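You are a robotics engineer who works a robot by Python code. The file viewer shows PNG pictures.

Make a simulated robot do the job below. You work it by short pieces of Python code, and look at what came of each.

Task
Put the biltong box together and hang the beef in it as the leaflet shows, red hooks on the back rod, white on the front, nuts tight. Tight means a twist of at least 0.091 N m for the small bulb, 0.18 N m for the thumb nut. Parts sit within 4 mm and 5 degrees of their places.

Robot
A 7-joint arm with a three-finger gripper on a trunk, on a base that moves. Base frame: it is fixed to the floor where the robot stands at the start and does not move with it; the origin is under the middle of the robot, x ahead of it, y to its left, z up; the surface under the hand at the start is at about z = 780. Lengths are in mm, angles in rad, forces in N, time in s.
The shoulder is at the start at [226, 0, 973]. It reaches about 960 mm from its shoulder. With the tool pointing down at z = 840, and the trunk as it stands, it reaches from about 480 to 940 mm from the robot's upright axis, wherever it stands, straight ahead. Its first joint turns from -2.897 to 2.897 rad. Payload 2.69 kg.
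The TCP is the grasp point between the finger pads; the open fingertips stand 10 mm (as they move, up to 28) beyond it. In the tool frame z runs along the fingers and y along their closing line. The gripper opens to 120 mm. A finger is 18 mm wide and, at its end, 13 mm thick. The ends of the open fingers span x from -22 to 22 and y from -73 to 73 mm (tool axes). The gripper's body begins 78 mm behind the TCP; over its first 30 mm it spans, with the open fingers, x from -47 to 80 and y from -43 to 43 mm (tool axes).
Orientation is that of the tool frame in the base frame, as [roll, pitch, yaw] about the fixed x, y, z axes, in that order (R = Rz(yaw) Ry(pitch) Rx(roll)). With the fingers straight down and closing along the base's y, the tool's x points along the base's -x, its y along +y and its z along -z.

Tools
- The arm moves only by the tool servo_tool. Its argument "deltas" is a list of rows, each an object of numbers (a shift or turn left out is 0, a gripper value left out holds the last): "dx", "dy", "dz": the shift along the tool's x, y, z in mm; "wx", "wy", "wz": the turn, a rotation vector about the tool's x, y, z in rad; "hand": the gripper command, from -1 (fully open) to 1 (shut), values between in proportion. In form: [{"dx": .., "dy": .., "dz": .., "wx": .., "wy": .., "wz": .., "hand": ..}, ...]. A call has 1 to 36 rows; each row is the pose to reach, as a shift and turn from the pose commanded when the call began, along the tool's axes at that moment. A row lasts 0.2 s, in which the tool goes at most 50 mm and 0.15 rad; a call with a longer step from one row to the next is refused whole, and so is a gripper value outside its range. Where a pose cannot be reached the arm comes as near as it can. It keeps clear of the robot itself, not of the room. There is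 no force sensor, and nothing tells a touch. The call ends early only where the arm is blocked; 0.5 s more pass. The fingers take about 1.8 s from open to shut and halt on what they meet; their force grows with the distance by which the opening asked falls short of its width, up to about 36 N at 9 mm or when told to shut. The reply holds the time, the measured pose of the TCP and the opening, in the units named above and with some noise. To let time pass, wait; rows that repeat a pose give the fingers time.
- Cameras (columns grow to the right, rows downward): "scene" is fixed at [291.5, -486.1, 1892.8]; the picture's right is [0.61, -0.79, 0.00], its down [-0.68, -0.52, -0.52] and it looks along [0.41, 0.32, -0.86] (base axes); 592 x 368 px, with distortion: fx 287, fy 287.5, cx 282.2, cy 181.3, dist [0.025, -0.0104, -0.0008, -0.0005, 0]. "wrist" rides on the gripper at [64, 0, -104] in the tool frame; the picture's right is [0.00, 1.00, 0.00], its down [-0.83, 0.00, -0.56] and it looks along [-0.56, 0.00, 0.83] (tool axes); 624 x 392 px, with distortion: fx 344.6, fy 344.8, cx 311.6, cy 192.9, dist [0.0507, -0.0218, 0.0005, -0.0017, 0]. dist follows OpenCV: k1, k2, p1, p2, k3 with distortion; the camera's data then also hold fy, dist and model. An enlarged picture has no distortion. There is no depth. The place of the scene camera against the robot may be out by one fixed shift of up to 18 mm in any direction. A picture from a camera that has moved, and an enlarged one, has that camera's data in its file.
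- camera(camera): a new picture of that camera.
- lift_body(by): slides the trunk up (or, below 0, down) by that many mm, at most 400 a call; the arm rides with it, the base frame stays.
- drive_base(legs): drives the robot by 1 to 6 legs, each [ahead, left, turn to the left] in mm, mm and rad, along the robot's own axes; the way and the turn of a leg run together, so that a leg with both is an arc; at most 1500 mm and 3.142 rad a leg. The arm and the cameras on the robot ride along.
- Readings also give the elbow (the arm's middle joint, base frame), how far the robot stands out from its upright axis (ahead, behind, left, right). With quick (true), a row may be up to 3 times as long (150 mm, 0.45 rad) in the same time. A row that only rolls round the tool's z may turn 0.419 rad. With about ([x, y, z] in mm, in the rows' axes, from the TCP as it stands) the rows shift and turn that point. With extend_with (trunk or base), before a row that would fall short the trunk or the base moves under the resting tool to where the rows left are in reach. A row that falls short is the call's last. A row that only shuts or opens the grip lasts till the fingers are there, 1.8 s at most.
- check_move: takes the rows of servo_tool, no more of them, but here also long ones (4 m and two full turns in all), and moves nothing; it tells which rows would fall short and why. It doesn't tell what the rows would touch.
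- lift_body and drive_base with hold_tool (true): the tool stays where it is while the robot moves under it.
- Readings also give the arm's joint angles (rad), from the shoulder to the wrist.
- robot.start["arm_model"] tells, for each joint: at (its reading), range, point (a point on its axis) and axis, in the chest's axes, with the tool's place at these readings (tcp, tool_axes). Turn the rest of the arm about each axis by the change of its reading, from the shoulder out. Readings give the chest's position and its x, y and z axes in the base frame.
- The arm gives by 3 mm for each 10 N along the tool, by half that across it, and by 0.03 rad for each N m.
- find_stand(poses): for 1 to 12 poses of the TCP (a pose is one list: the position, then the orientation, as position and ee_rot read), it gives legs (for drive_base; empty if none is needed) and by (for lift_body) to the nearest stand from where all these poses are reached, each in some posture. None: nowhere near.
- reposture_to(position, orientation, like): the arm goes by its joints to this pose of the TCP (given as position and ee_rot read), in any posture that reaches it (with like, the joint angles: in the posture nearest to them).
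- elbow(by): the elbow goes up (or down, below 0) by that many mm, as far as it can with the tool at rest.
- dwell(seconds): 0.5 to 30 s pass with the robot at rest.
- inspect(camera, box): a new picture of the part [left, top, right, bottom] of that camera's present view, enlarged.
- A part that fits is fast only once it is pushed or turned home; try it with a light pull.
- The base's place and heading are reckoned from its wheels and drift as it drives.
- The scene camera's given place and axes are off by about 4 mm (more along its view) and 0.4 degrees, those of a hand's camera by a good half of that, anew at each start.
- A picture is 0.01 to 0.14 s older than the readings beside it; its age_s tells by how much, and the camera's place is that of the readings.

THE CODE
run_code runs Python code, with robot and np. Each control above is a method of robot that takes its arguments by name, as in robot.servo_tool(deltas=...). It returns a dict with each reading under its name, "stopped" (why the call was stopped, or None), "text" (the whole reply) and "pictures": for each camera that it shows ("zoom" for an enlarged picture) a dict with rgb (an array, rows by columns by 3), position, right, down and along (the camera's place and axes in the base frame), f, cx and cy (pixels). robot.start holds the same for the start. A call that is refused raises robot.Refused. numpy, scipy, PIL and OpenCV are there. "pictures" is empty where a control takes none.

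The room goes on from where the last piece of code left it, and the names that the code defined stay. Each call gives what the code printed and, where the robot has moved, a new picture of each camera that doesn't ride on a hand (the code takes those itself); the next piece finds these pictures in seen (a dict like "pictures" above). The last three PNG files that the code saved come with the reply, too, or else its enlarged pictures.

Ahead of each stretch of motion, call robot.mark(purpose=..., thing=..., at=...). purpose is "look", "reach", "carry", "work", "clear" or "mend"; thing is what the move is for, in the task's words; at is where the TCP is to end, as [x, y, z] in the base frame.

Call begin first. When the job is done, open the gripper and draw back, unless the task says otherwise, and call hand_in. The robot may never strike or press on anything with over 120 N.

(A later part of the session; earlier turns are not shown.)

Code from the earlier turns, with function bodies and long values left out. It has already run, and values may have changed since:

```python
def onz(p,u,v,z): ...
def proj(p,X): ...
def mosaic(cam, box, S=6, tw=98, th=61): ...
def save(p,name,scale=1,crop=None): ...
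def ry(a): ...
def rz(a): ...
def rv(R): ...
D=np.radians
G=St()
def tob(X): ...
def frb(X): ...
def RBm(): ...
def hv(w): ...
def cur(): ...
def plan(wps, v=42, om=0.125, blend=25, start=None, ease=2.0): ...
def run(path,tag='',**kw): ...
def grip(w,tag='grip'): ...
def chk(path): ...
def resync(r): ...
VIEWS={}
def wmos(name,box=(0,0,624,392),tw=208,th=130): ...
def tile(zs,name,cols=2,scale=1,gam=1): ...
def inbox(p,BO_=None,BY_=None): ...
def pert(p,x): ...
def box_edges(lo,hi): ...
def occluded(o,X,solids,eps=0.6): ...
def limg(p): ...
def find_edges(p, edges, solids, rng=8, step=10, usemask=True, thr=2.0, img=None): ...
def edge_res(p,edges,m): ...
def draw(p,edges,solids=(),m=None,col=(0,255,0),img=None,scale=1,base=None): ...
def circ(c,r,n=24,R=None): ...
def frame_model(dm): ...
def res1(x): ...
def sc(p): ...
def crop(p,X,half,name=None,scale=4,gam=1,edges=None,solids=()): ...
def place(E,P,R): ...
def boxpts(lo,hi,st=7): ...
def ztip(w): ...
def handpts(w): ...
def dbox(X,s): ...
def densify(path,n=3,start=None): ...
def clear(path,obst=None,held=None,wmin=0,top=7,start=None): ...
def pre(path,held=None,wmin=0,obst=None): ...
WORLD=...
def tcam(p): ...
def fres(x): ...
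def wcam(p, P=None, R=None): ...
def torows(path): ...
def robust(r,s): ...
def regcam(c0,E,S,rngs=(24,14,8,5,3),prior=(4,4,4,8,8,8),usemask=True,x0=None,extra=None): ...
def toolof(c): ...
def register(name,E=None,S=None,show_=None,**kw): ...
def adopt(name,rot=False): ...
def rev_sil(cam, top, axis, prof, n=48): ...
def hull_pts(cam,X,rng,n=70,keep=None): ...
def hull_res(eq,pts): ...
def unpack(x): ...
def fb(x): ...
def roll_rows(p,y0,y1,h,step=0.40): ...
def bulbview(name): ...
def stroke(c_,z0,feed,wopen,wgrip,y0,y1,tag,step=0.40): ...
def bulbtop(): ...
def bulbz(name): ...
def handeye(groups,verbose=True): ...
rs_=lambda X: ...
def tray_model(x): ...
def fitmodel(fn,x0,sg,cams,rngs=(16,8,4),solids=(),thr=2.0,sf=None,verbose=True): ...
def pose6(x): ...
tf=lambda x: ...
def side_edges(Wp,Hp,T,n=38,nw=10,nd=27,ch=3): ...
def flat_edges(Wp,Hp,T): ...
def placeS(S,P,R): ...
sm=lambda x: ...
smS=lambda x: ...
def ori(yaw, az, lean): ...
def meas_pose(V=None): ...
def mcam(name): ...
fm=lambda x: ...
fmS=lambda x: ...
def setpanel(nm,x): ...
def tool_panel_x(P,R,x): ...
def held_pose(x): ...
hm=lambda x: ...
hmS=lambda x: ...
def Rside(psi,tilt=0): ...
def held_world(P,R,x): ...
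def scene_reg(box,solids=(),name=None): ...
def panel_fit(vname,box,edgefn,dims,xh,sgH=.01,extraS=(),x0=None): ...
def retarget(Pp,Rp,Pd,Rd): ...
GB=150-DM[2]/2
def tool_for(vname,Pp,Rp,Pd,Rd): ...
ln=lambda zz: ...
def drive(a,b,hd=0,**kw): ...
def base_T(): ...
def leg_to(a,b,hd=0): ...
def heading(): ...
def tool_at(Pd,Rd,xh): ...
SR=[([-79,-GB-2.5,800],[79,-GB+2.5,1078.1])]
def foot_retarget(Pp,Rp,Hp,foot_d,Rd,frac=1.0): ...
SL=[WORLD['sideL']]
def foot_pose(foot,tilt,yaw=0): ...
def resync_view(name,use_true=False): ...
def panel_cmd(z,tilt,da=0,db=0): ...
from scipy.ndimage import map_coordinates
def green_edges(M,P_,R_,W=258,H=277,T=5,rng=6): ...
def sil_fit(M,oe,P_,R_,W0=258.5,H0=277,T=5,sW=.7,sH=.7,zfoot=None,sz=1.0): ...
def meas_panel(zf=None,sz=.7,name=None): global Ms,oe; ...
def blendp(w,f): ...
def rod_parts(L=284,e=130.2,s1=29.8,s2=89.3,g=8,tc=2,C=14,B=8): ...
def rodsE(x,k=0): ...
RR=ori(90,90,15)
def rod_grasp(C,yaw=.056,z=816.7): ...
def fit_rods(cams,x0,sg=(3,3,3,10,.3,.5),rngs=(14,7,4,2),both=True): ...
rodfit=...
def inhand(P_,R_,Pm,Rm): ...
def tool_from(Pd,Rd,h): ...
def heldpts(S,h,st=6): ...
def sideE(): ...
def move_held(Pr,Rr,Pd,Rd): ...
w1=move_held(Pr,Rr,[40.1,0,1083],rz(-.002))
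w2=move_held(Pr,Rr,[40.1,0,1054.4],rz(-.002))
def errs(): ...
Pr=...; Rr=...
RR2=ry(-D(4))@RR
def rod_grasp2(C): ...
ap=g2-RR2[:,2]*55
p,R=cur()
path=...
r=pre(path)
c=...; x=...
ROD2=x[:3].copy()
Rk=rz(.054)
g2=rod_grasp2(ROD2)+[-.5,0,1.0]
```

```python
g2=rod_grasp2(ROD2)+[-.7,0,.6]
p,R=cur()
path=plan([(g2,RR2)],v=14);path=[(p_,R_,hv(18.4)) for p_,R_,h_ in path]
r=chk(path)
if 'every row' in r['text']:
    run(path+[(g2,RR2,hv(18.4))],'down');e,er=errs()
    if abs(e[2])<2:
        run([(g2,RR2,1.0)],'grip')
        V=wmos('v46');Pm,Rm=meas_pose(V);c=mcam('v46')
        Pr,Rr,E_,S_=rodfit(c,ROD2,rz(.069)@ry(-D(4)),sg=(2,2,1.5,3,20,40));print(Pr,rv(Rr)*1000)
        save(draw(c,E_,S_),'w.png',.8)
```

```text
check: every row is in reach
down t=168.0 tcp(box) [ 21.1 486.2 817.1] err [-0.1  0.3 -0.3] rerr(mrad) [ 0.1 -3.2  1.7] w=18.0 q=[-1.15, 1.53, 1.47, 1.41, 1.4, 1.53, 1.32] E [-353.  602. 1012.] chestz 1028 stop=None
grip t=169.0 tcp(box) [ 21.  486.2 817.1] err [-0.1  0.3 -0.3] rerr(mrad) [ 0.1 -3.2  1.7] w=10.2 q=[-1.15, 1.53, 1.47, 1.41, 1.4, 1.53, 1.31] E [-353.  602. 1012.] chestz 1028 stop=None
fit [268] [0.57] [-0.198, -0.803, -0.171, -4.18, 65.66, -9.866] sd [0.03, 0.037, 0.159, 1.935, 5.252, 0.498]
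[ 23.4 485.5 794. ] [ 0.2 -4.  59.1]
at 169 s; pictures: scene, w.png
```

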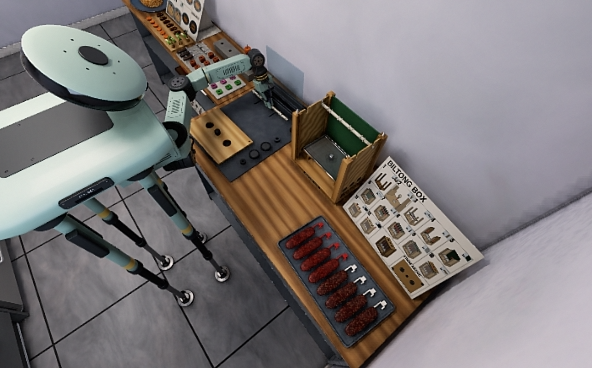

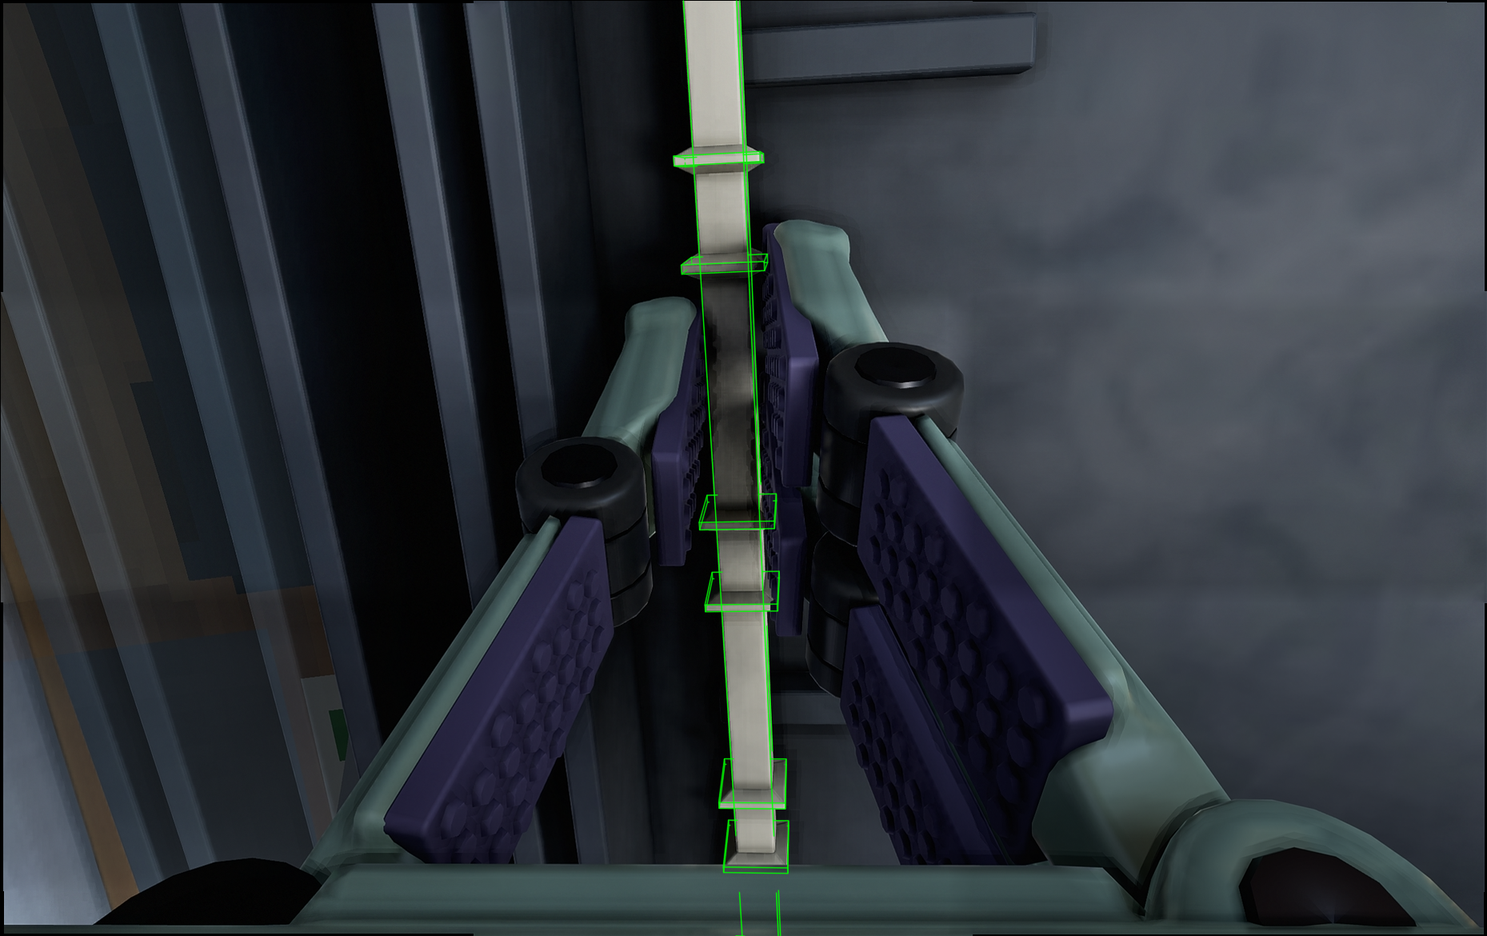

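```python
hrod=inhand(Pr,Rr,Pm,Rm);heldR=heldpts(rod_parts(L=287,C=13,B=7.7,tc=1.4)[1],hrod,4)
Pt,Rt=tool_from(np.array([-40,0,1089.]),np.eye(3),hrod);print(Pt)
p,R=cur()
path=plan([(p-R[:,2]*45,R),(np.array([-5,460,985]),R),(np.array([-32,335,1128]),Rt),(np.array([-41,60,1130]),Rt),(Pt+[0,0,14],Rt),(Pt,Rt)],blend=25)
r=pre(path,held=heldR);print(len(path))
if 'every row' in r['text']:
    robot.mark(purpose='carry',thing='front rod',at=frb(Pt-[0,0,35]).tolist())
    run(path,'carry rod')
    V=wmos('v47');Pm,Rm=meas_pose(V);c=mcam('v47')
    Pg,Rg,E_,S_=rodfit(c,Pm+Rm@hrod[0],Rm@hrod[1],sg=(2,2,1.5,5,40,20),rngs=(12,6,3));print(Pg,rv(Rg)*1000)
    save(draw(c,E_,S_),'w.png',.8)
    Ms=scene_reg([285,70,400,200],SR+SL)
    Pr,Rr,E_,S_=rodfit(Ms,Pg,Rg,sg=(2,2,.3,2,1,10),rngs=(5,3,2))
    print('ends',[np.round(Pr+Rr@[0,s*137,0],2).tolist() for s in(-1,1)])
    def sideE():
        out=[]
        for sg_ in (-1,1): out+=place(side_edges(186,277.6,5,n=40,nw=9.3,nd=28,ch=3.3)[0],np.array([0,sg_*GB,1078.1]),rz(np.pi/2))
        return out
    tile([draw(crop(Ms,[a_,s*137,1070],36,scale=7),E_+sideE(),S_) for a_ in(-40,40) for s in(1,-1)],'s.png')
```

```text
[ -42.    -0.2 1111.7]
sim: rows 20 maxerr 0.0 0.000 forearm axis clear 35 rack row 0 margins [1.71, 0.04, 1.11, 1.12, 1.48, 0.17, 1.67] q [-0.32, 2.11, 1.37, 1.3, 1.01, 1.62, 0.51] E [-230.  352. 1214.]
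clear: ['fing/table 4.1@0', 'fing/rack 5.2@0', 'held/sideL 5.8@19', 'held/sideR 5.8@19', 'held/table 8.3@0', 'held/rack 11.5@0', 'knuck/rack 14.8@0']
check: every row is in reach
20
carry rod t=173.5 tcp(box) [ -42.2   -1.  1111.3] err [-0.1 -0.8 -0.5] rerr(mrad) [0.8 1.6 1.2] w=10.2 q=[-0.3, 2.03, 1.28, 1.31, 1.11, 1.68, 0.46] E [-218.  350. 1194.] chestz 1030 stop=None
fit [252] [0.52] [-0.033, -0.035, 0.271, -3.765, 4.629, -1.478] sd [0.032, 0.035, 0.17, 2.185, 5.568, 0.502]
[ -39.9   -0.5 1089. ] [-2.7  5.7 -0.8]
reg n=471 med=0.26 in=0.85 x=[ 0.4 -0.1 -0.1 -0.   0.1  0.3] sd=[0.5 0.5 0.5 0.5 0.5 0.5]
 scene shift px [-0.1  0. ]
fit [234] [0.31] [-0.106, -0.521, 0.031, 0.706, -0.006, 2.599] sd [0.231, 0.235, 0.293, 1.759, 0.999, 1.619]
ends [[-39.74, -138.06, 1089.32], [-40.25, 135.93, 1088.78]]
at 173 s; pictures: scene, w.png, s.png
```

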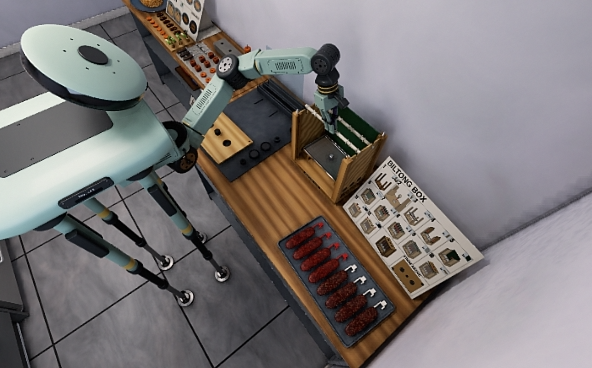

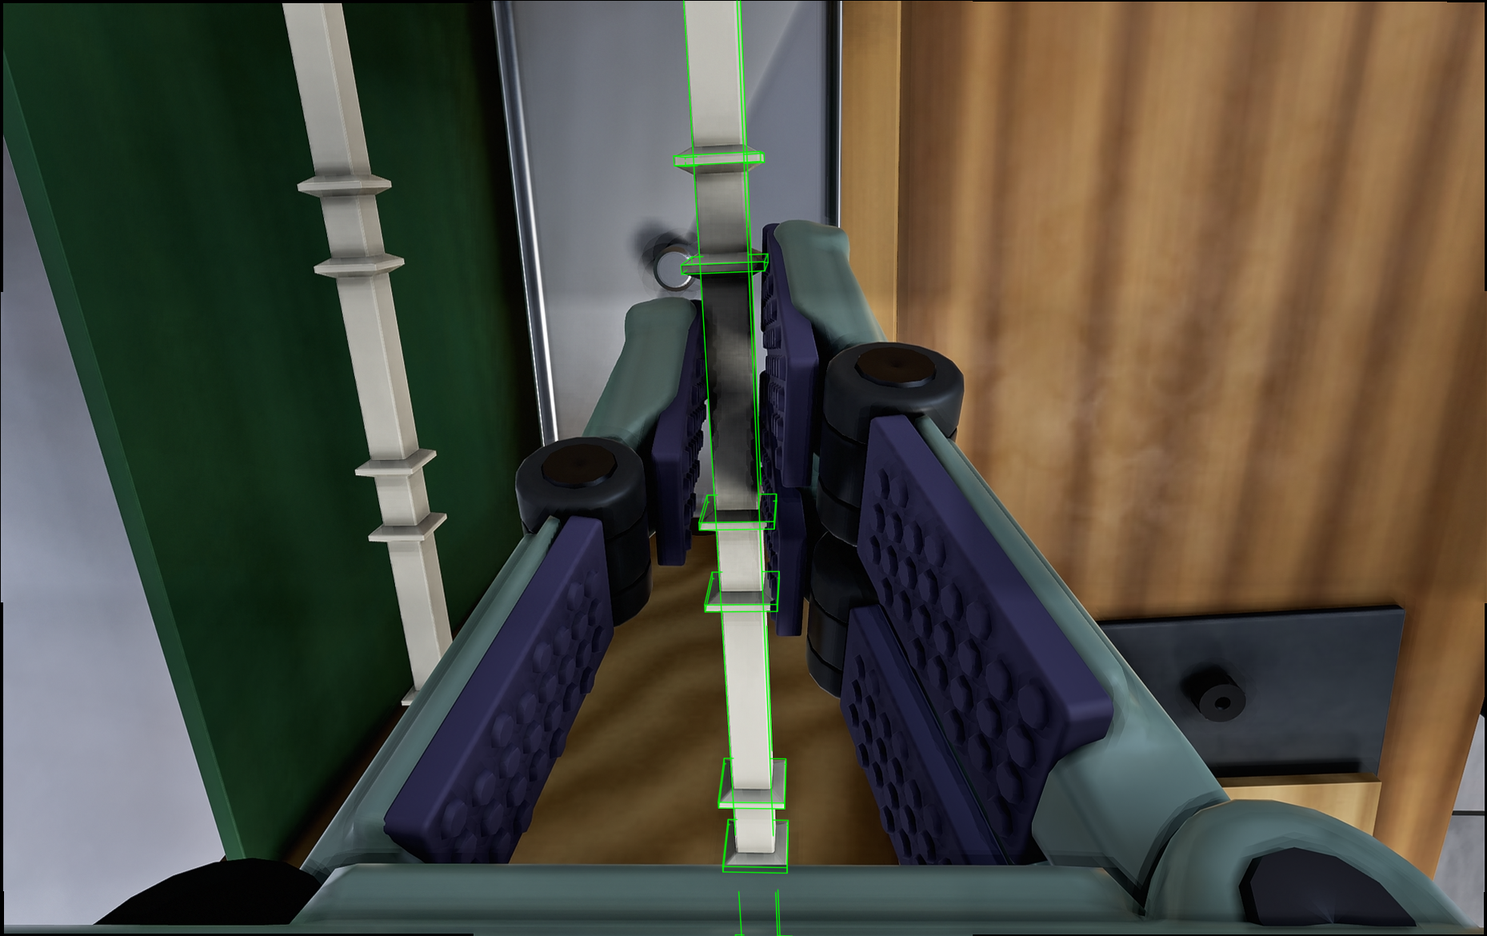

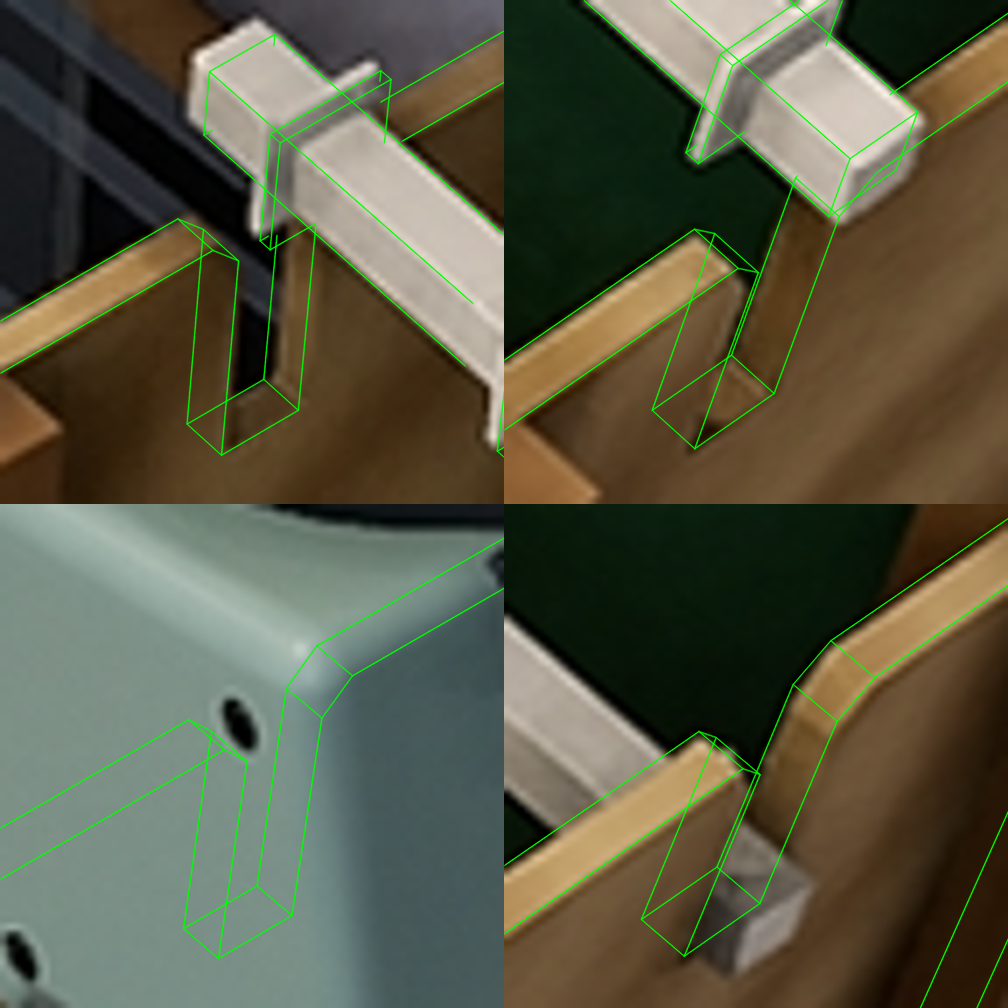

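```python
w1=move_held(Pr,Rr,[-39.7,-.2,1083],rz(-.0035));w2=move_held(Pr,Rr,[-39.7,-.2,1054.6],rz(-.0035))
path=plan([w1,w2],v=8,blend=2)
r=pre(path)
if 'every row' in r['text']:
    run(path,'lower')
    e,er=errs()
    if abs(e[2])<2 and np.abs(er).max()<10:
        robot.mark(purpose='clear',thing='front rod',at=frb(w2[0]+[0,15,55]).tolist())
        grip(22,'release')
    V=wmos('v48');save(V,'w.png',.6)
    Ms=scene_reg([285,70,400,200],SR+SL)
    Pr,Rr,E_,S_=rodfit(Ms,np.array([-39.7,0,1054.]),np.eye(3),sg=(.7,2,2,10,1,4),rngs=(5,3,2))
    print('ends',[np.round(Pr+Rr@[0,s*137,0],2).tolist() for s in(-1,1)])
    save(Ms,'s.png',1.2,crop=(0,100,700,700))
```

```text
sim: rows 7 maxerr 0.0 0.000 forearm axis clear 154 FL row 6 margins [2.54, 0.13, 1.27, 1.17, 1.72, 0.33, 2.54] q [-0.33, 1.99, 1.3, 1.39, 1.14, 1.62, 0.45] E [-212.  363. 1179.]
clear: ['fing/rodB 60.2@4', 'knuck/rodB 64.2@6']
check: every row is in reach
lower t=175.2 tcp(box) [ -41.1    2.  1077.4] err [0.8 1.4 0.1] rerr(mrad) [-1.8 -1.4  1.9] w=10.2 q=[-0.33, 1.99, 1.3, 1.4, 1.14, 1.62, 0.45] E [-213.  364. 1178.] chestz 1030 stop=None
release t=176.0 tcp(box) [ -41.     2.1 1077.4] err [0.8 1.5 0.1] rerr(mrad) [-1.7  0.5  1.3] w=21.9 q=[-0.33, 1.99, 1.3, 1.4, 1.14, 1.62, 0.45] E [-213.  364. 1178.] chestz 1030 stop=None
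reg n=475 med=0.27 in=0.85 x=[ 0.4 -0.1 -0.1 -0.   0.   0.3] sd=[0.5 0.5 0.5 0.5 0.5 0.5]
 scene shift px [-0.2  0.1]
fit [235] [0.39] [-0.11, 0.582, 0.918, 9.063, -0.009, 1.281] sd [0.575, 0.475, 0.843, 3.346, 0.999, 2.249]
ends [[-39.63, -136.41, 1053.68], [-39.99, 137.58, 1056.16]]
at 176 s; pictures: scene, w.png, s.png
```

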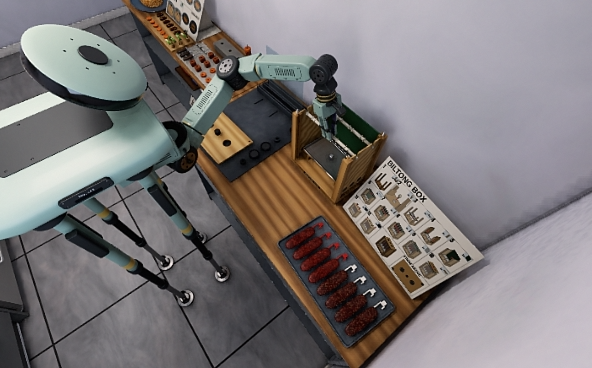

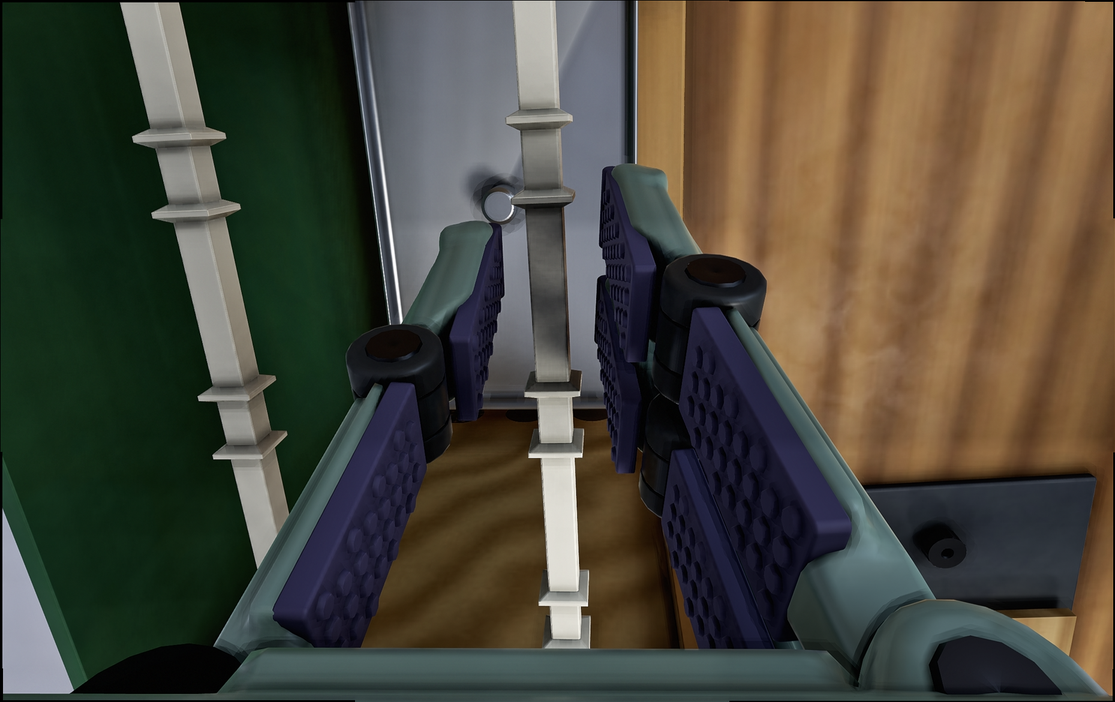

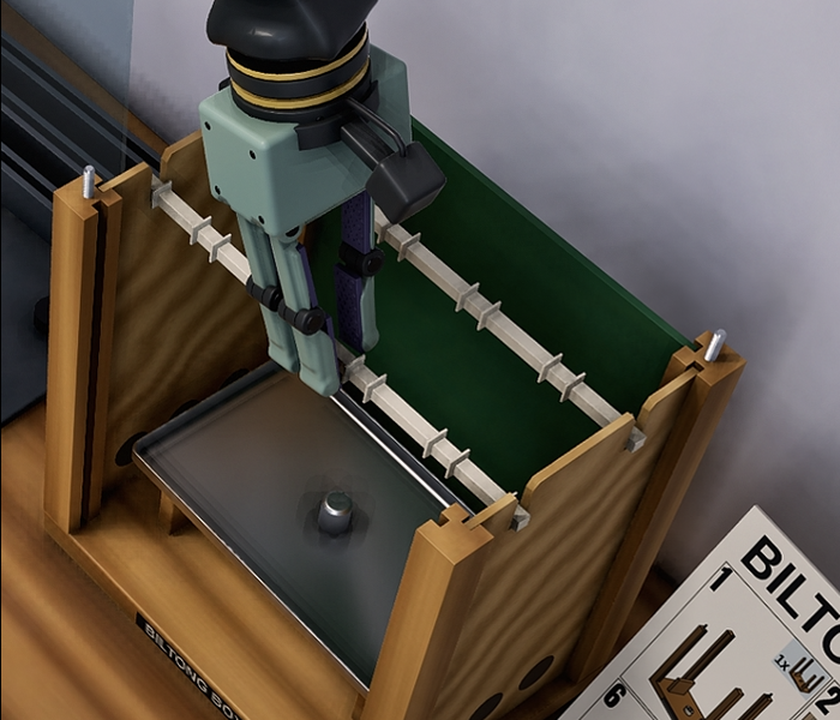

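```python
WORLD['rodF']=([-46.5,-143,1047.5],[-33.5,143,1060.5])
MB=sc(mosaic('scene',[270,205,385,350]));MB['mask']=False;save(MB,'s.png',1.3)
ML=mosaic('scene',[340,160,490,305]);save(ML,'l.png',1.4)
```

```text
at 176 s; pictures: s.png, l.png
```

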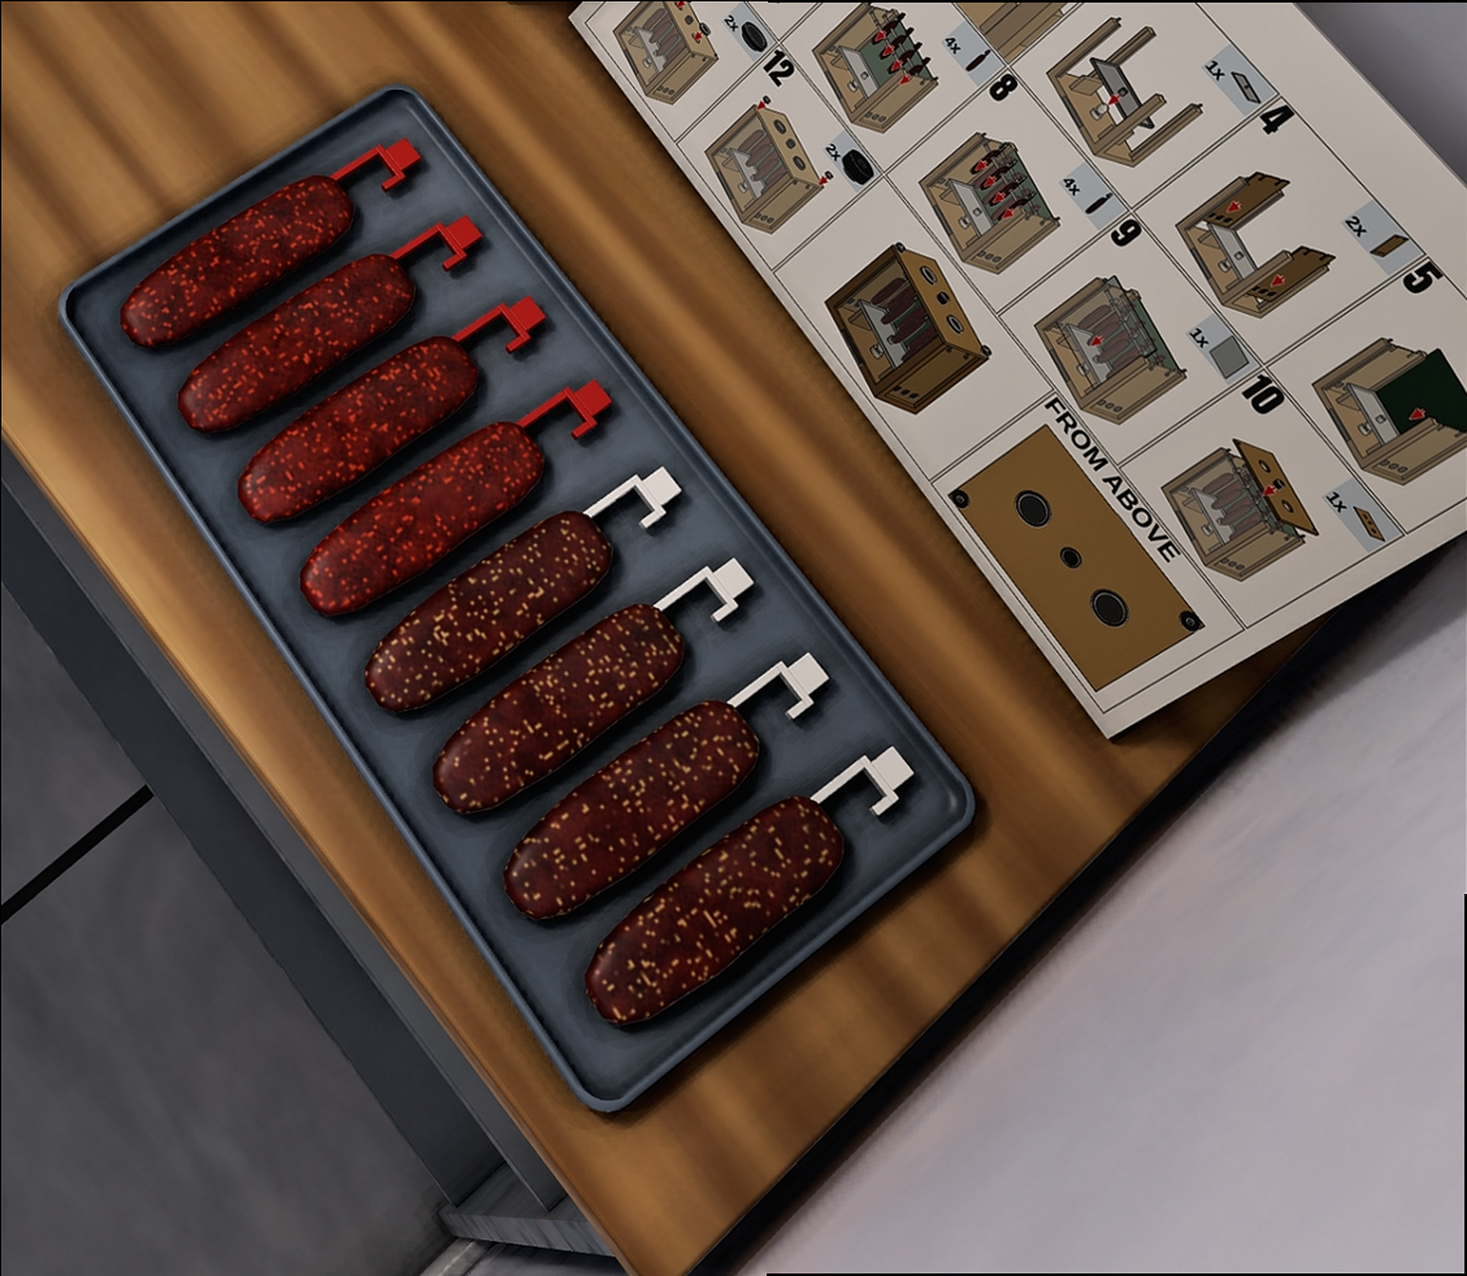

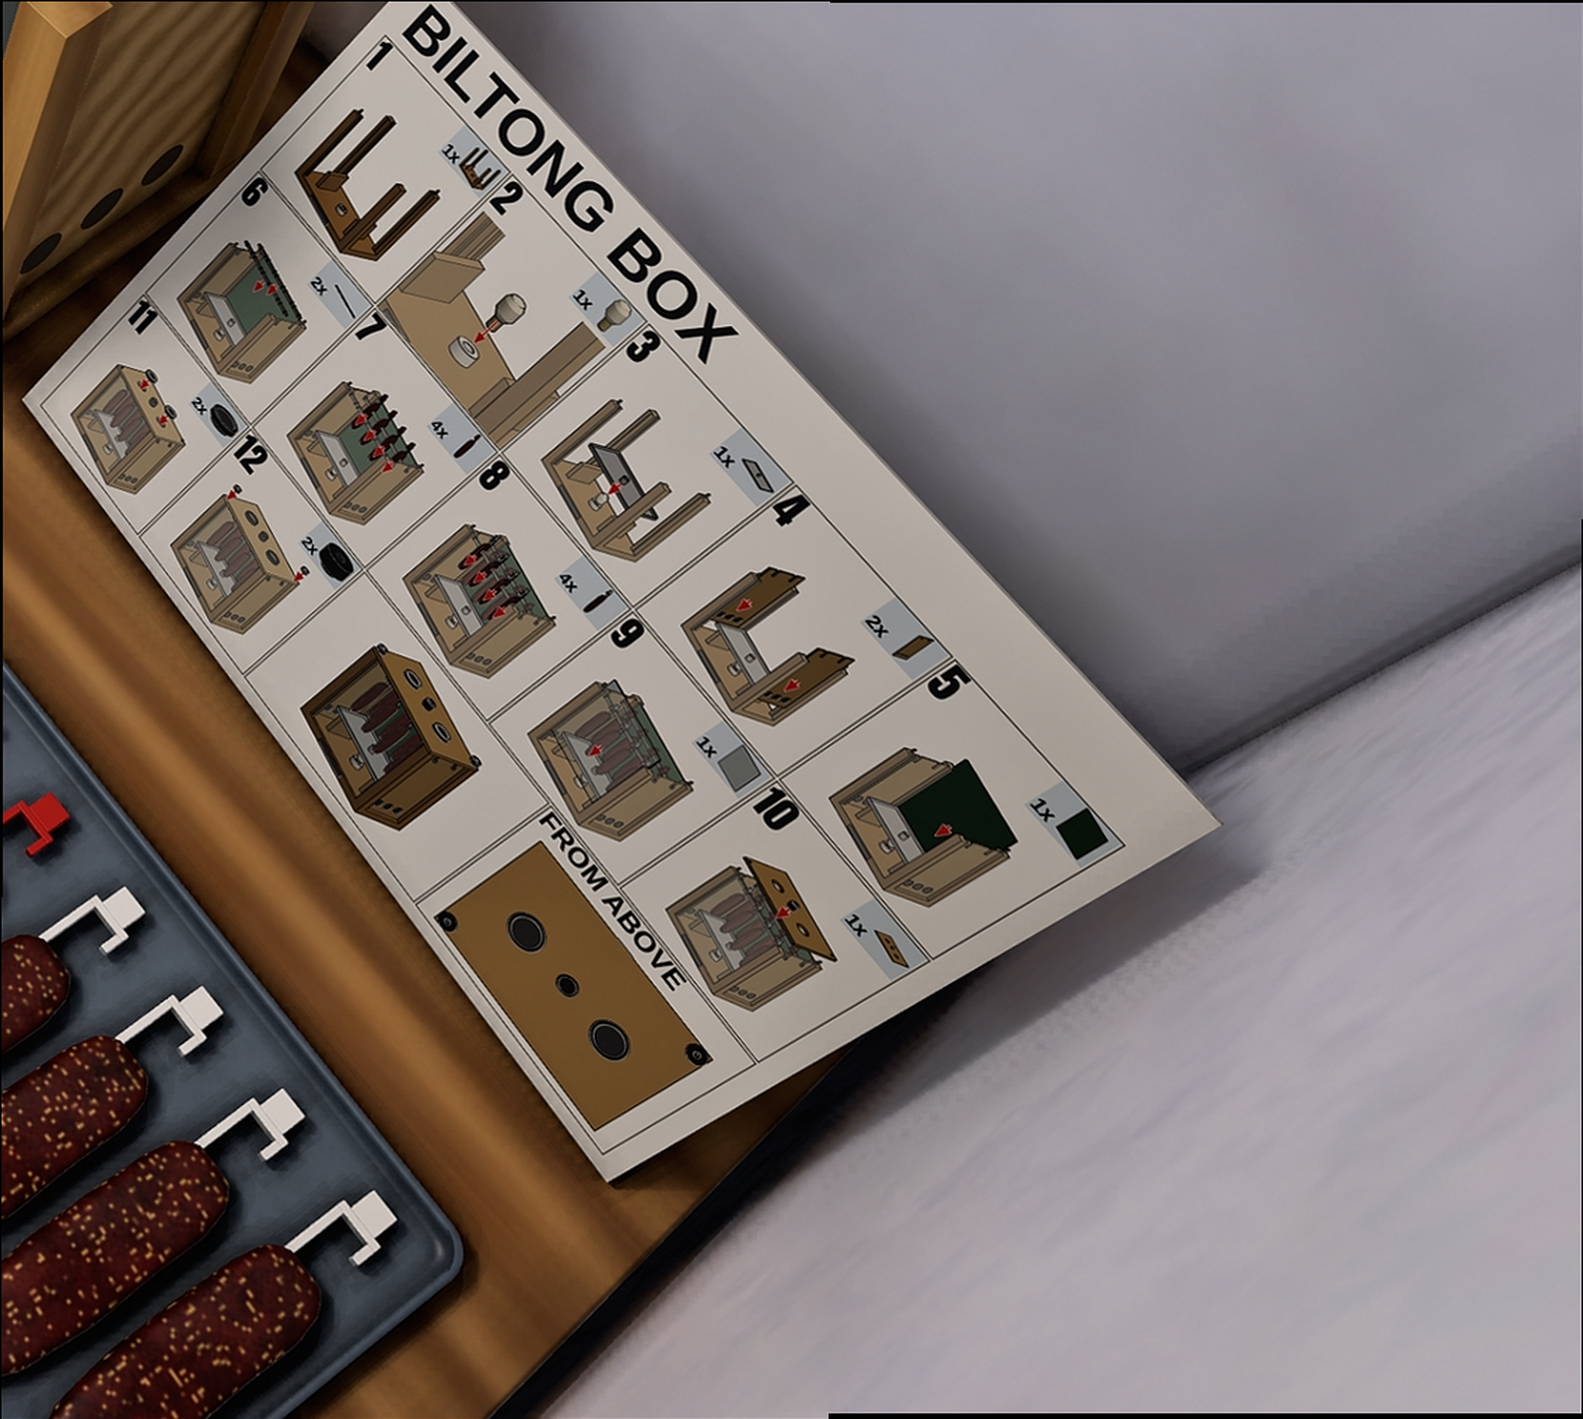

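```python
zs=[crop(MB,[-222,-395,792],42,scale=9),crop(MB,[-235,-545,792],42,scale=9),crop(MB,[-212,-192,792],42,scale=9)]
c=mcam('v38');zs.append(crop(c,[-235,-420,792],63,scale=6))
tile(zs,'s.png',cols=2)
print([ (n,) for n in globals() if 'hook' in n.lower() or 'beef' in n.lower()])
```

```text
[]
at 176 s; pictures: s.png
```

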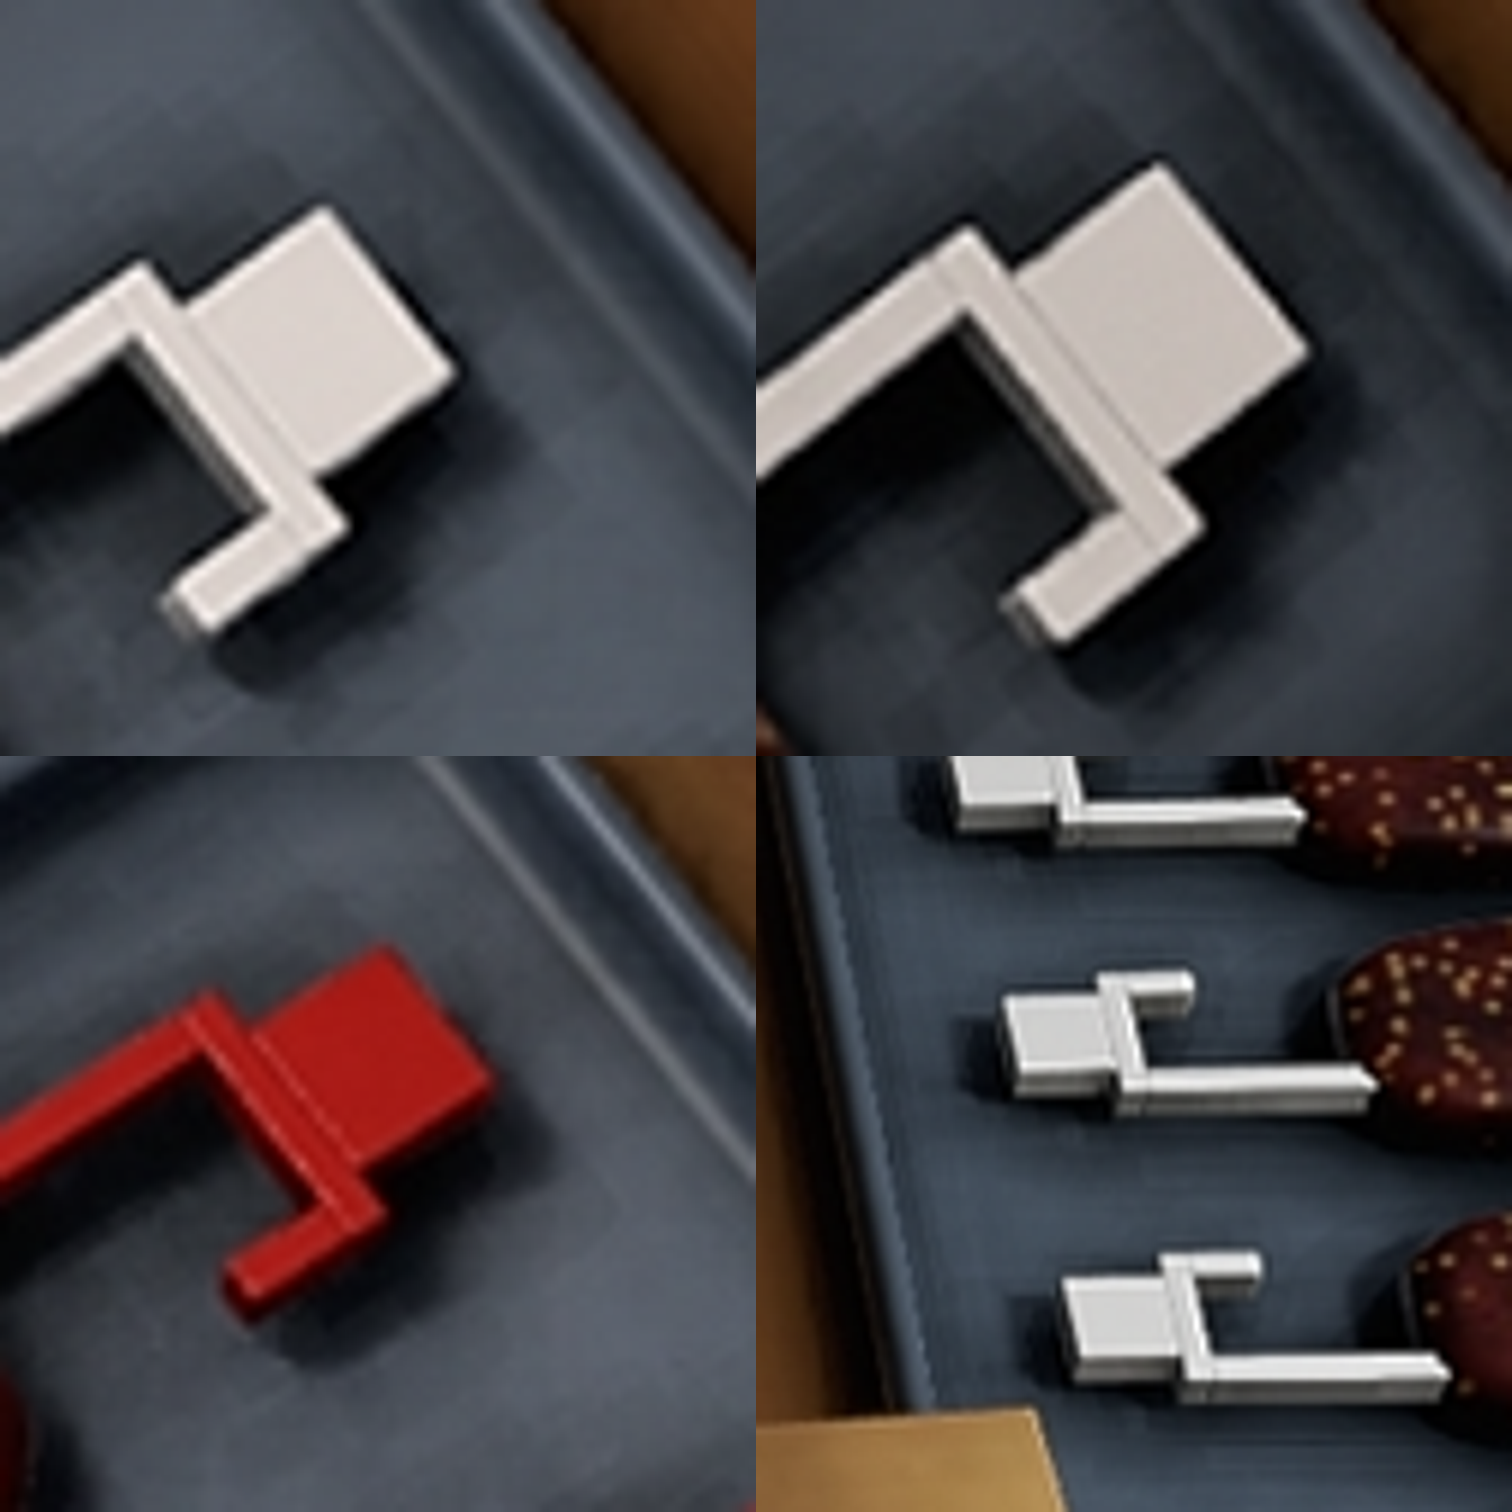

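```python
HK=dict(wo=11.,wl=3.5,t=6.,lip=9.3,tw=7.,th=16.5,st=29.)
def hook_parts(wo=11.,wl=3.5,t=6.,lip=9.3,tw=7.,th=16.5,st=29.):
    ol=[(-st,wo),(wl,wo),(wl,tw),(th,tw),(th,-tw),(wl,-tw),(wl,-wo),(-lip,-wo),(-lip,-wo+wl),(0,-wo+wl),(0,wo-wl),(-st,wo-wl)]
    E=[]
    for zz in(-t/2,t/2): E+=[([*ol[i],zz],[*ol[i+1],zz]) for i in range(len(ol)-1)]
    E+=[([*q,-t/2],[*q,t/2]) for q in ol[1:-1]]
    S=[([-st,wo-wl,-t/2],[wl,wo,t/2]),([0,-wo,-t/2],[wl,wo,t/2]),([-lip,-wo,-t/2],[wl,-wo+wl,t/2]),([0,-tw,-t/2],[th,tw,t/2])]
    return E,S
cW=dict(VIEWS['v38']['cam']);cW['mask']=False
# start values from the scene picture (scale 1.3): inner corners of the bar
tabs=[(403,153),(465,232),(527,313),(594,397),(663,483),(736,573),(812,669),(895,763)]
H0=np.array([onz(MB,u/1.3,v/1.3,793)-rz(-.08)@[10,0,3] for u,v in tabs]);print(np.round(H0,1))
def allE(x,k=0,idx=range(8)):
    E_,S_=hook_parts(*x[-7:]);out=[]
    for i in idx:
        P_=np.array([x[3*i],x[3*i+1],x[24]]);R_=rz(x[3*i+2]/1000);out+=place(E_,P_,R_) if k==0 else placeS(S_,P_,R_)
    return out
x0=np.r_[np.c_[H0[:,:2],np.full(8,-80)].ravel(),790,list(HK.values())]
sg=np.r_[np.tile([2,2,20],8),.01,.7,.4,1,1,.7,1,.01]
xh,ms=fitmodel(allE,x0,sg,[MB],rngs=(4,3,2),sf=lambda x:allE(x,1),verbose=False)
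print(np.round(xh[:24].reshape(8,3),1),np.round(xh[24:],2))
tile([draw(crop(MB,[-225,-370,792],(210,290),scale=2),allE(xh),allE(xh,1)),draw(crop(cW,[-260,-390,792],(210,290),scale=2),allE(xh),allE(xh,1))],'s.png')
```

```text
[[-218.4 -186.   790. ]
 [-222.  -237.4  790. ]
 [-226.2 -287.7  790. ]
 [-229.3 -338.6  790. ]
 [-232.3 -388.7  790. ]
 [-234.9 -439.4  790. ]
 [-238.3 -490.7  790. ]
 [-238.5 -541.2  790. ]]
[[-217.9 -185.2  -73.4]
 [-221.7 -236.   -73. ]
 [-225.4 -286.9  -71.1]
 [-229.1 -337.9  -71.8]
 [-233.  -389.   -71.6]
 [-236.7 -440.   -73.9]
 [-240.3 -490.9  -76.7]
 [-240.1 -542.1  -78. ]] [790.   10.9   3.8   1.1   8.9   7.   16.7  29. ]
at 176 s; pictures: s.png
```

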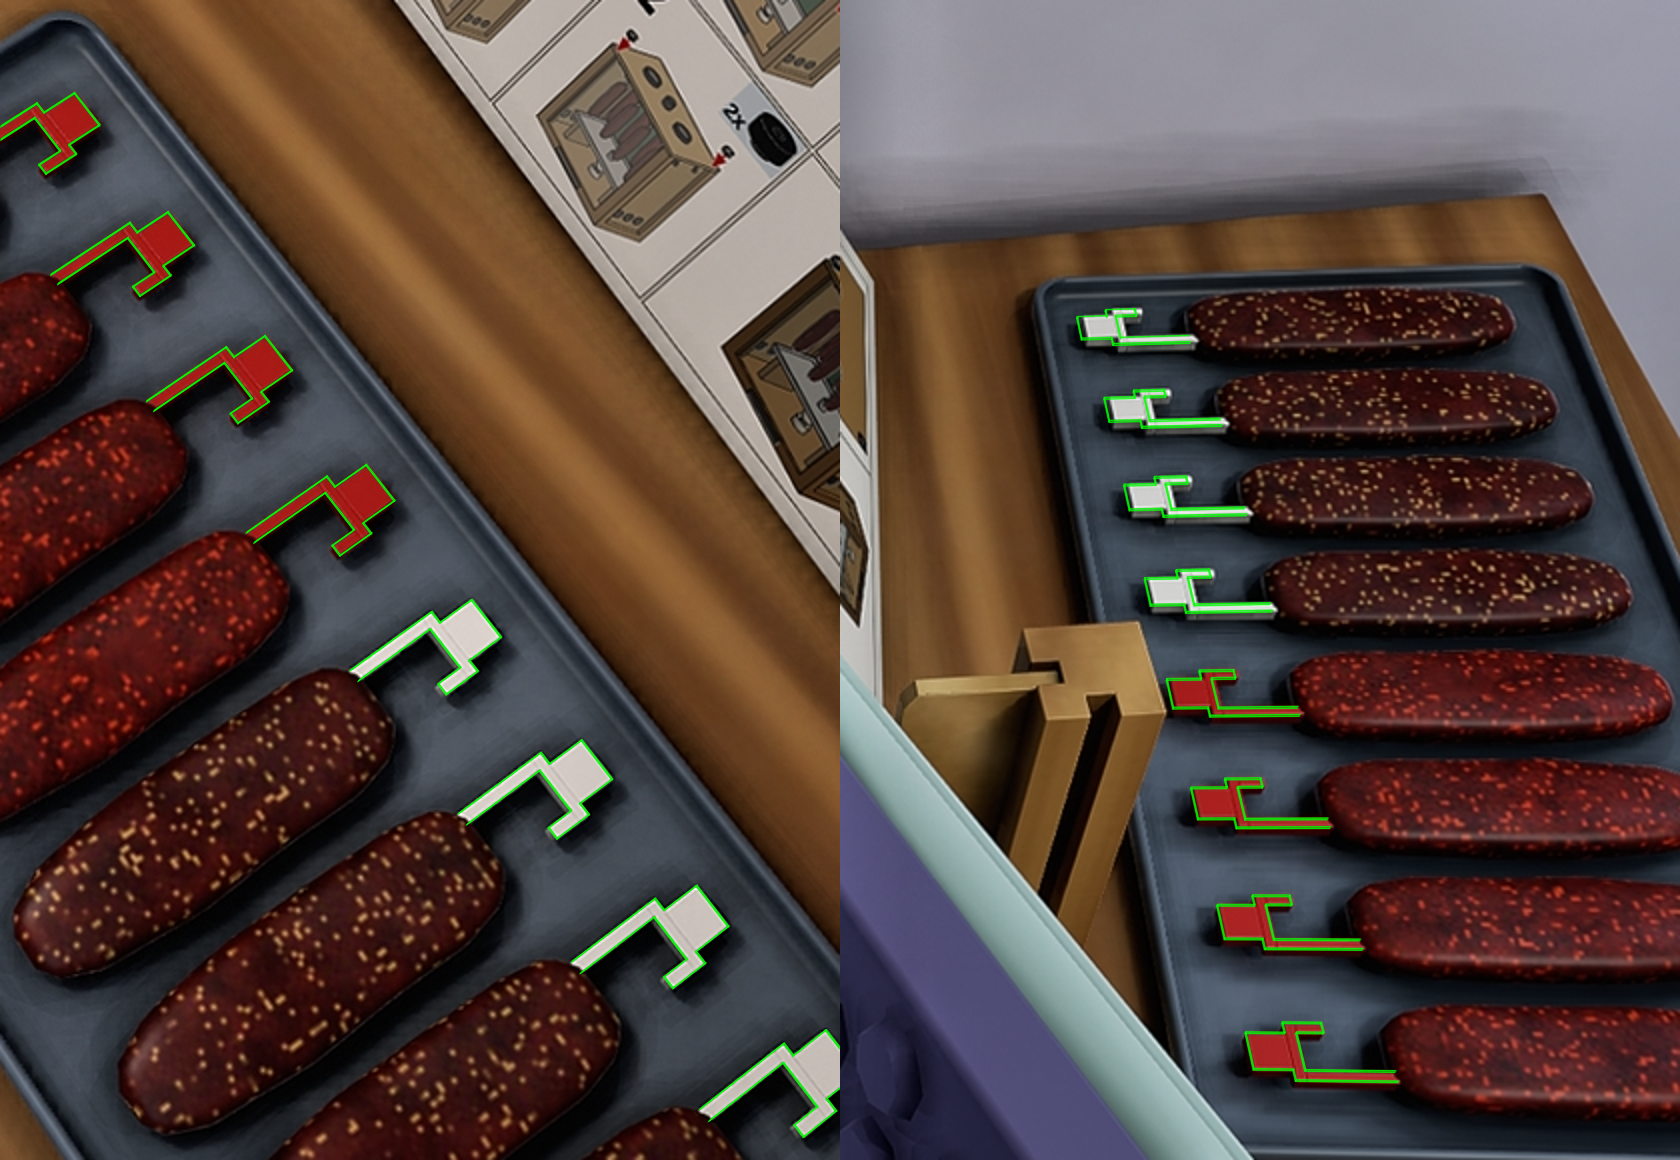

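```python
HP=xh[:24].reshape(8,3).copy();HP[:,2]/=1000
def outline(M,i,z=790):
    P_=np.array([*HP[i,:2],z]);R_=rz(HP[i,2]);im=M['rgb'].astype(float);red=im[...,0]-im[...,2]
    out=[]
    for u in (-30,-33,-38,-45,-60,-80,-100,-120,-140,-155,-162):
        v=np.arange(-25,25.01,.1);uv=proj(M,P_+np.c_[np.full_like(v,u),v,0*v]@R_.T);m=map_coordinates(red,[uv[:,1],uv[:,0]],order=1)>3
        out.append((u,round(v[m].min(),1),round(v[m].max(),1)) if m.any() else (u,))
    u=np.arange(-185,-15,.1);uv=proj(M,P_+np.c_[u,0*u,0*u]@R_.T);m=map_coordinates(red,[uv[:,1],uv[:,0]],order=1)>3
    print(i,[tuple(map(float,o)) for o in out],'u',round(u[m].min(),1),round(u[m].max(),1))
for i in (0,3,5,7): outline(MB,i)
# rim profile along u through hook 4
P_=np.array([*HP[4,:2],0]);R_=rz(HP[4,2]);q=crop(MB,[-222,-395,792],42,scale=9)
for nm,uv,z in [('floor edge',(560,215),782),('wall foot',(600,185),784),('rim top',(660,150),792),('rim out',(690,135),792)]:
    print(nm,np.round(R_.T@(onz(q,*uv,z)-P_),1))
hp=handpts(22);print({k:(np.round(v.min(0),1).tolist(),np.round(v.max(0),1).tolist()) for k,v in hp.items()})
hp=handpts(30);print({k:(np.round(v.min(0),1).tolist(),np.round(v.max(0),1).tolist()) for k,v in hp.items() if k=='fing'})
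print(WORLD['leaflet'])
```

```text
0 [(-30.0, -12.5, 12.4), (-33.0, -15.5, 15.1), (-38.0, -18.2, 17.3), (-45.0, -19.7, 18.7), (-60.0, -20.5, 19.9), (-80.0, -20.8, 20.5), (-100.0, -20.8, 20.9), (-120.0, -20.5, 20.4), (-140.0, -18.9, 18.0), (-155.0, -14.5, 13.1), (-162.0, -7.5, 6.0)] u -163.2 -26.5
3 [(-30.0, -12.2, 12.3), (-33.0, -14.9, 15.2), (-38.0, -17.4, 17.4), (-45.0, -19.0, 18.7), (-60.0, -20.5, 19.8), (-80.0, -20.1, 20.6), (-100.0, -20.5, 21.0), (-120.0, -20.3, 20.5), (-140.0, -18.1, 18.4), (-155.0, -13.8, 13.3), (-162.0, -7.4, 6.9)] u -163.2 -26.9
5 [(-30.0, -11.5, 12.1), (-33.0, -14.6, 14.9), (-38.0, -17.1, 17.1), (-45.0, -18.8, 18.4), (-60.0, -19.7, 19.5), (-80.0, -19.4, 20.4), (-100.0, -20.1, 20.9), (-120.0, -19.6, 20.2), (-140.0, -17.6, 18.0), (-155.0, -13.3, 13.3), (-162.0, -6.5, 6.7)] u -163.3 -27.1
7 [(-30.0, -12.0, 11.9), (-33.0, -14.8, 14.8), (-38.0, -17.2, 17.0), (-45.0, -18.8, 18.1), (-60.0, -19.9, 19.8), (-80.0, -19.5, 20.4), (-100.0, -20.2, 20.4), (-120.0, -19.8, 19.8), (-140.0, -18.0, 17.4), (-155.0, -14.2, 12.8), (-162.0, -7.7, 6.7)] u -163.4 -27.2
floor edge [ 33.  -2. 782.]
wall foot [ 36.   -2.1 784. ]
rim top [ 38.1  -3.2 792. ]
rim out [ 40.6  -3.6 792. ]
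{'body': ([-47.0, -43.0, -145.0], [33.0, 43.0, -78.0]), 'cam': ([50.8, -14.0, -132.4], [89.1, 14.0, -94.4]), 'wrist': ([-56.0, -56.0, -275.0], [56.0, 56.0, -150.0]), 'fing': ([-22.0, -24.0, -22.0], [22.0, 24.0, 28.0]), 'knuck': ([-23.0, -36.0, -92.0], [23.0, 36.0, -17.0])}
{'fing': ([-22.0, -28.0, -22.1], [22.0, 28.0, 27.9])}
([0, -440, -3], [310, 0, 0], array([[ 0.7,  0.1, -0.7],
       [-0.1,  1. ,  0.1],
       [ 0.7,  0. ,  0.7]]), array([ -80., -181.,  780.]))
at 176 s; pictures: none, as the robot has not moved
```

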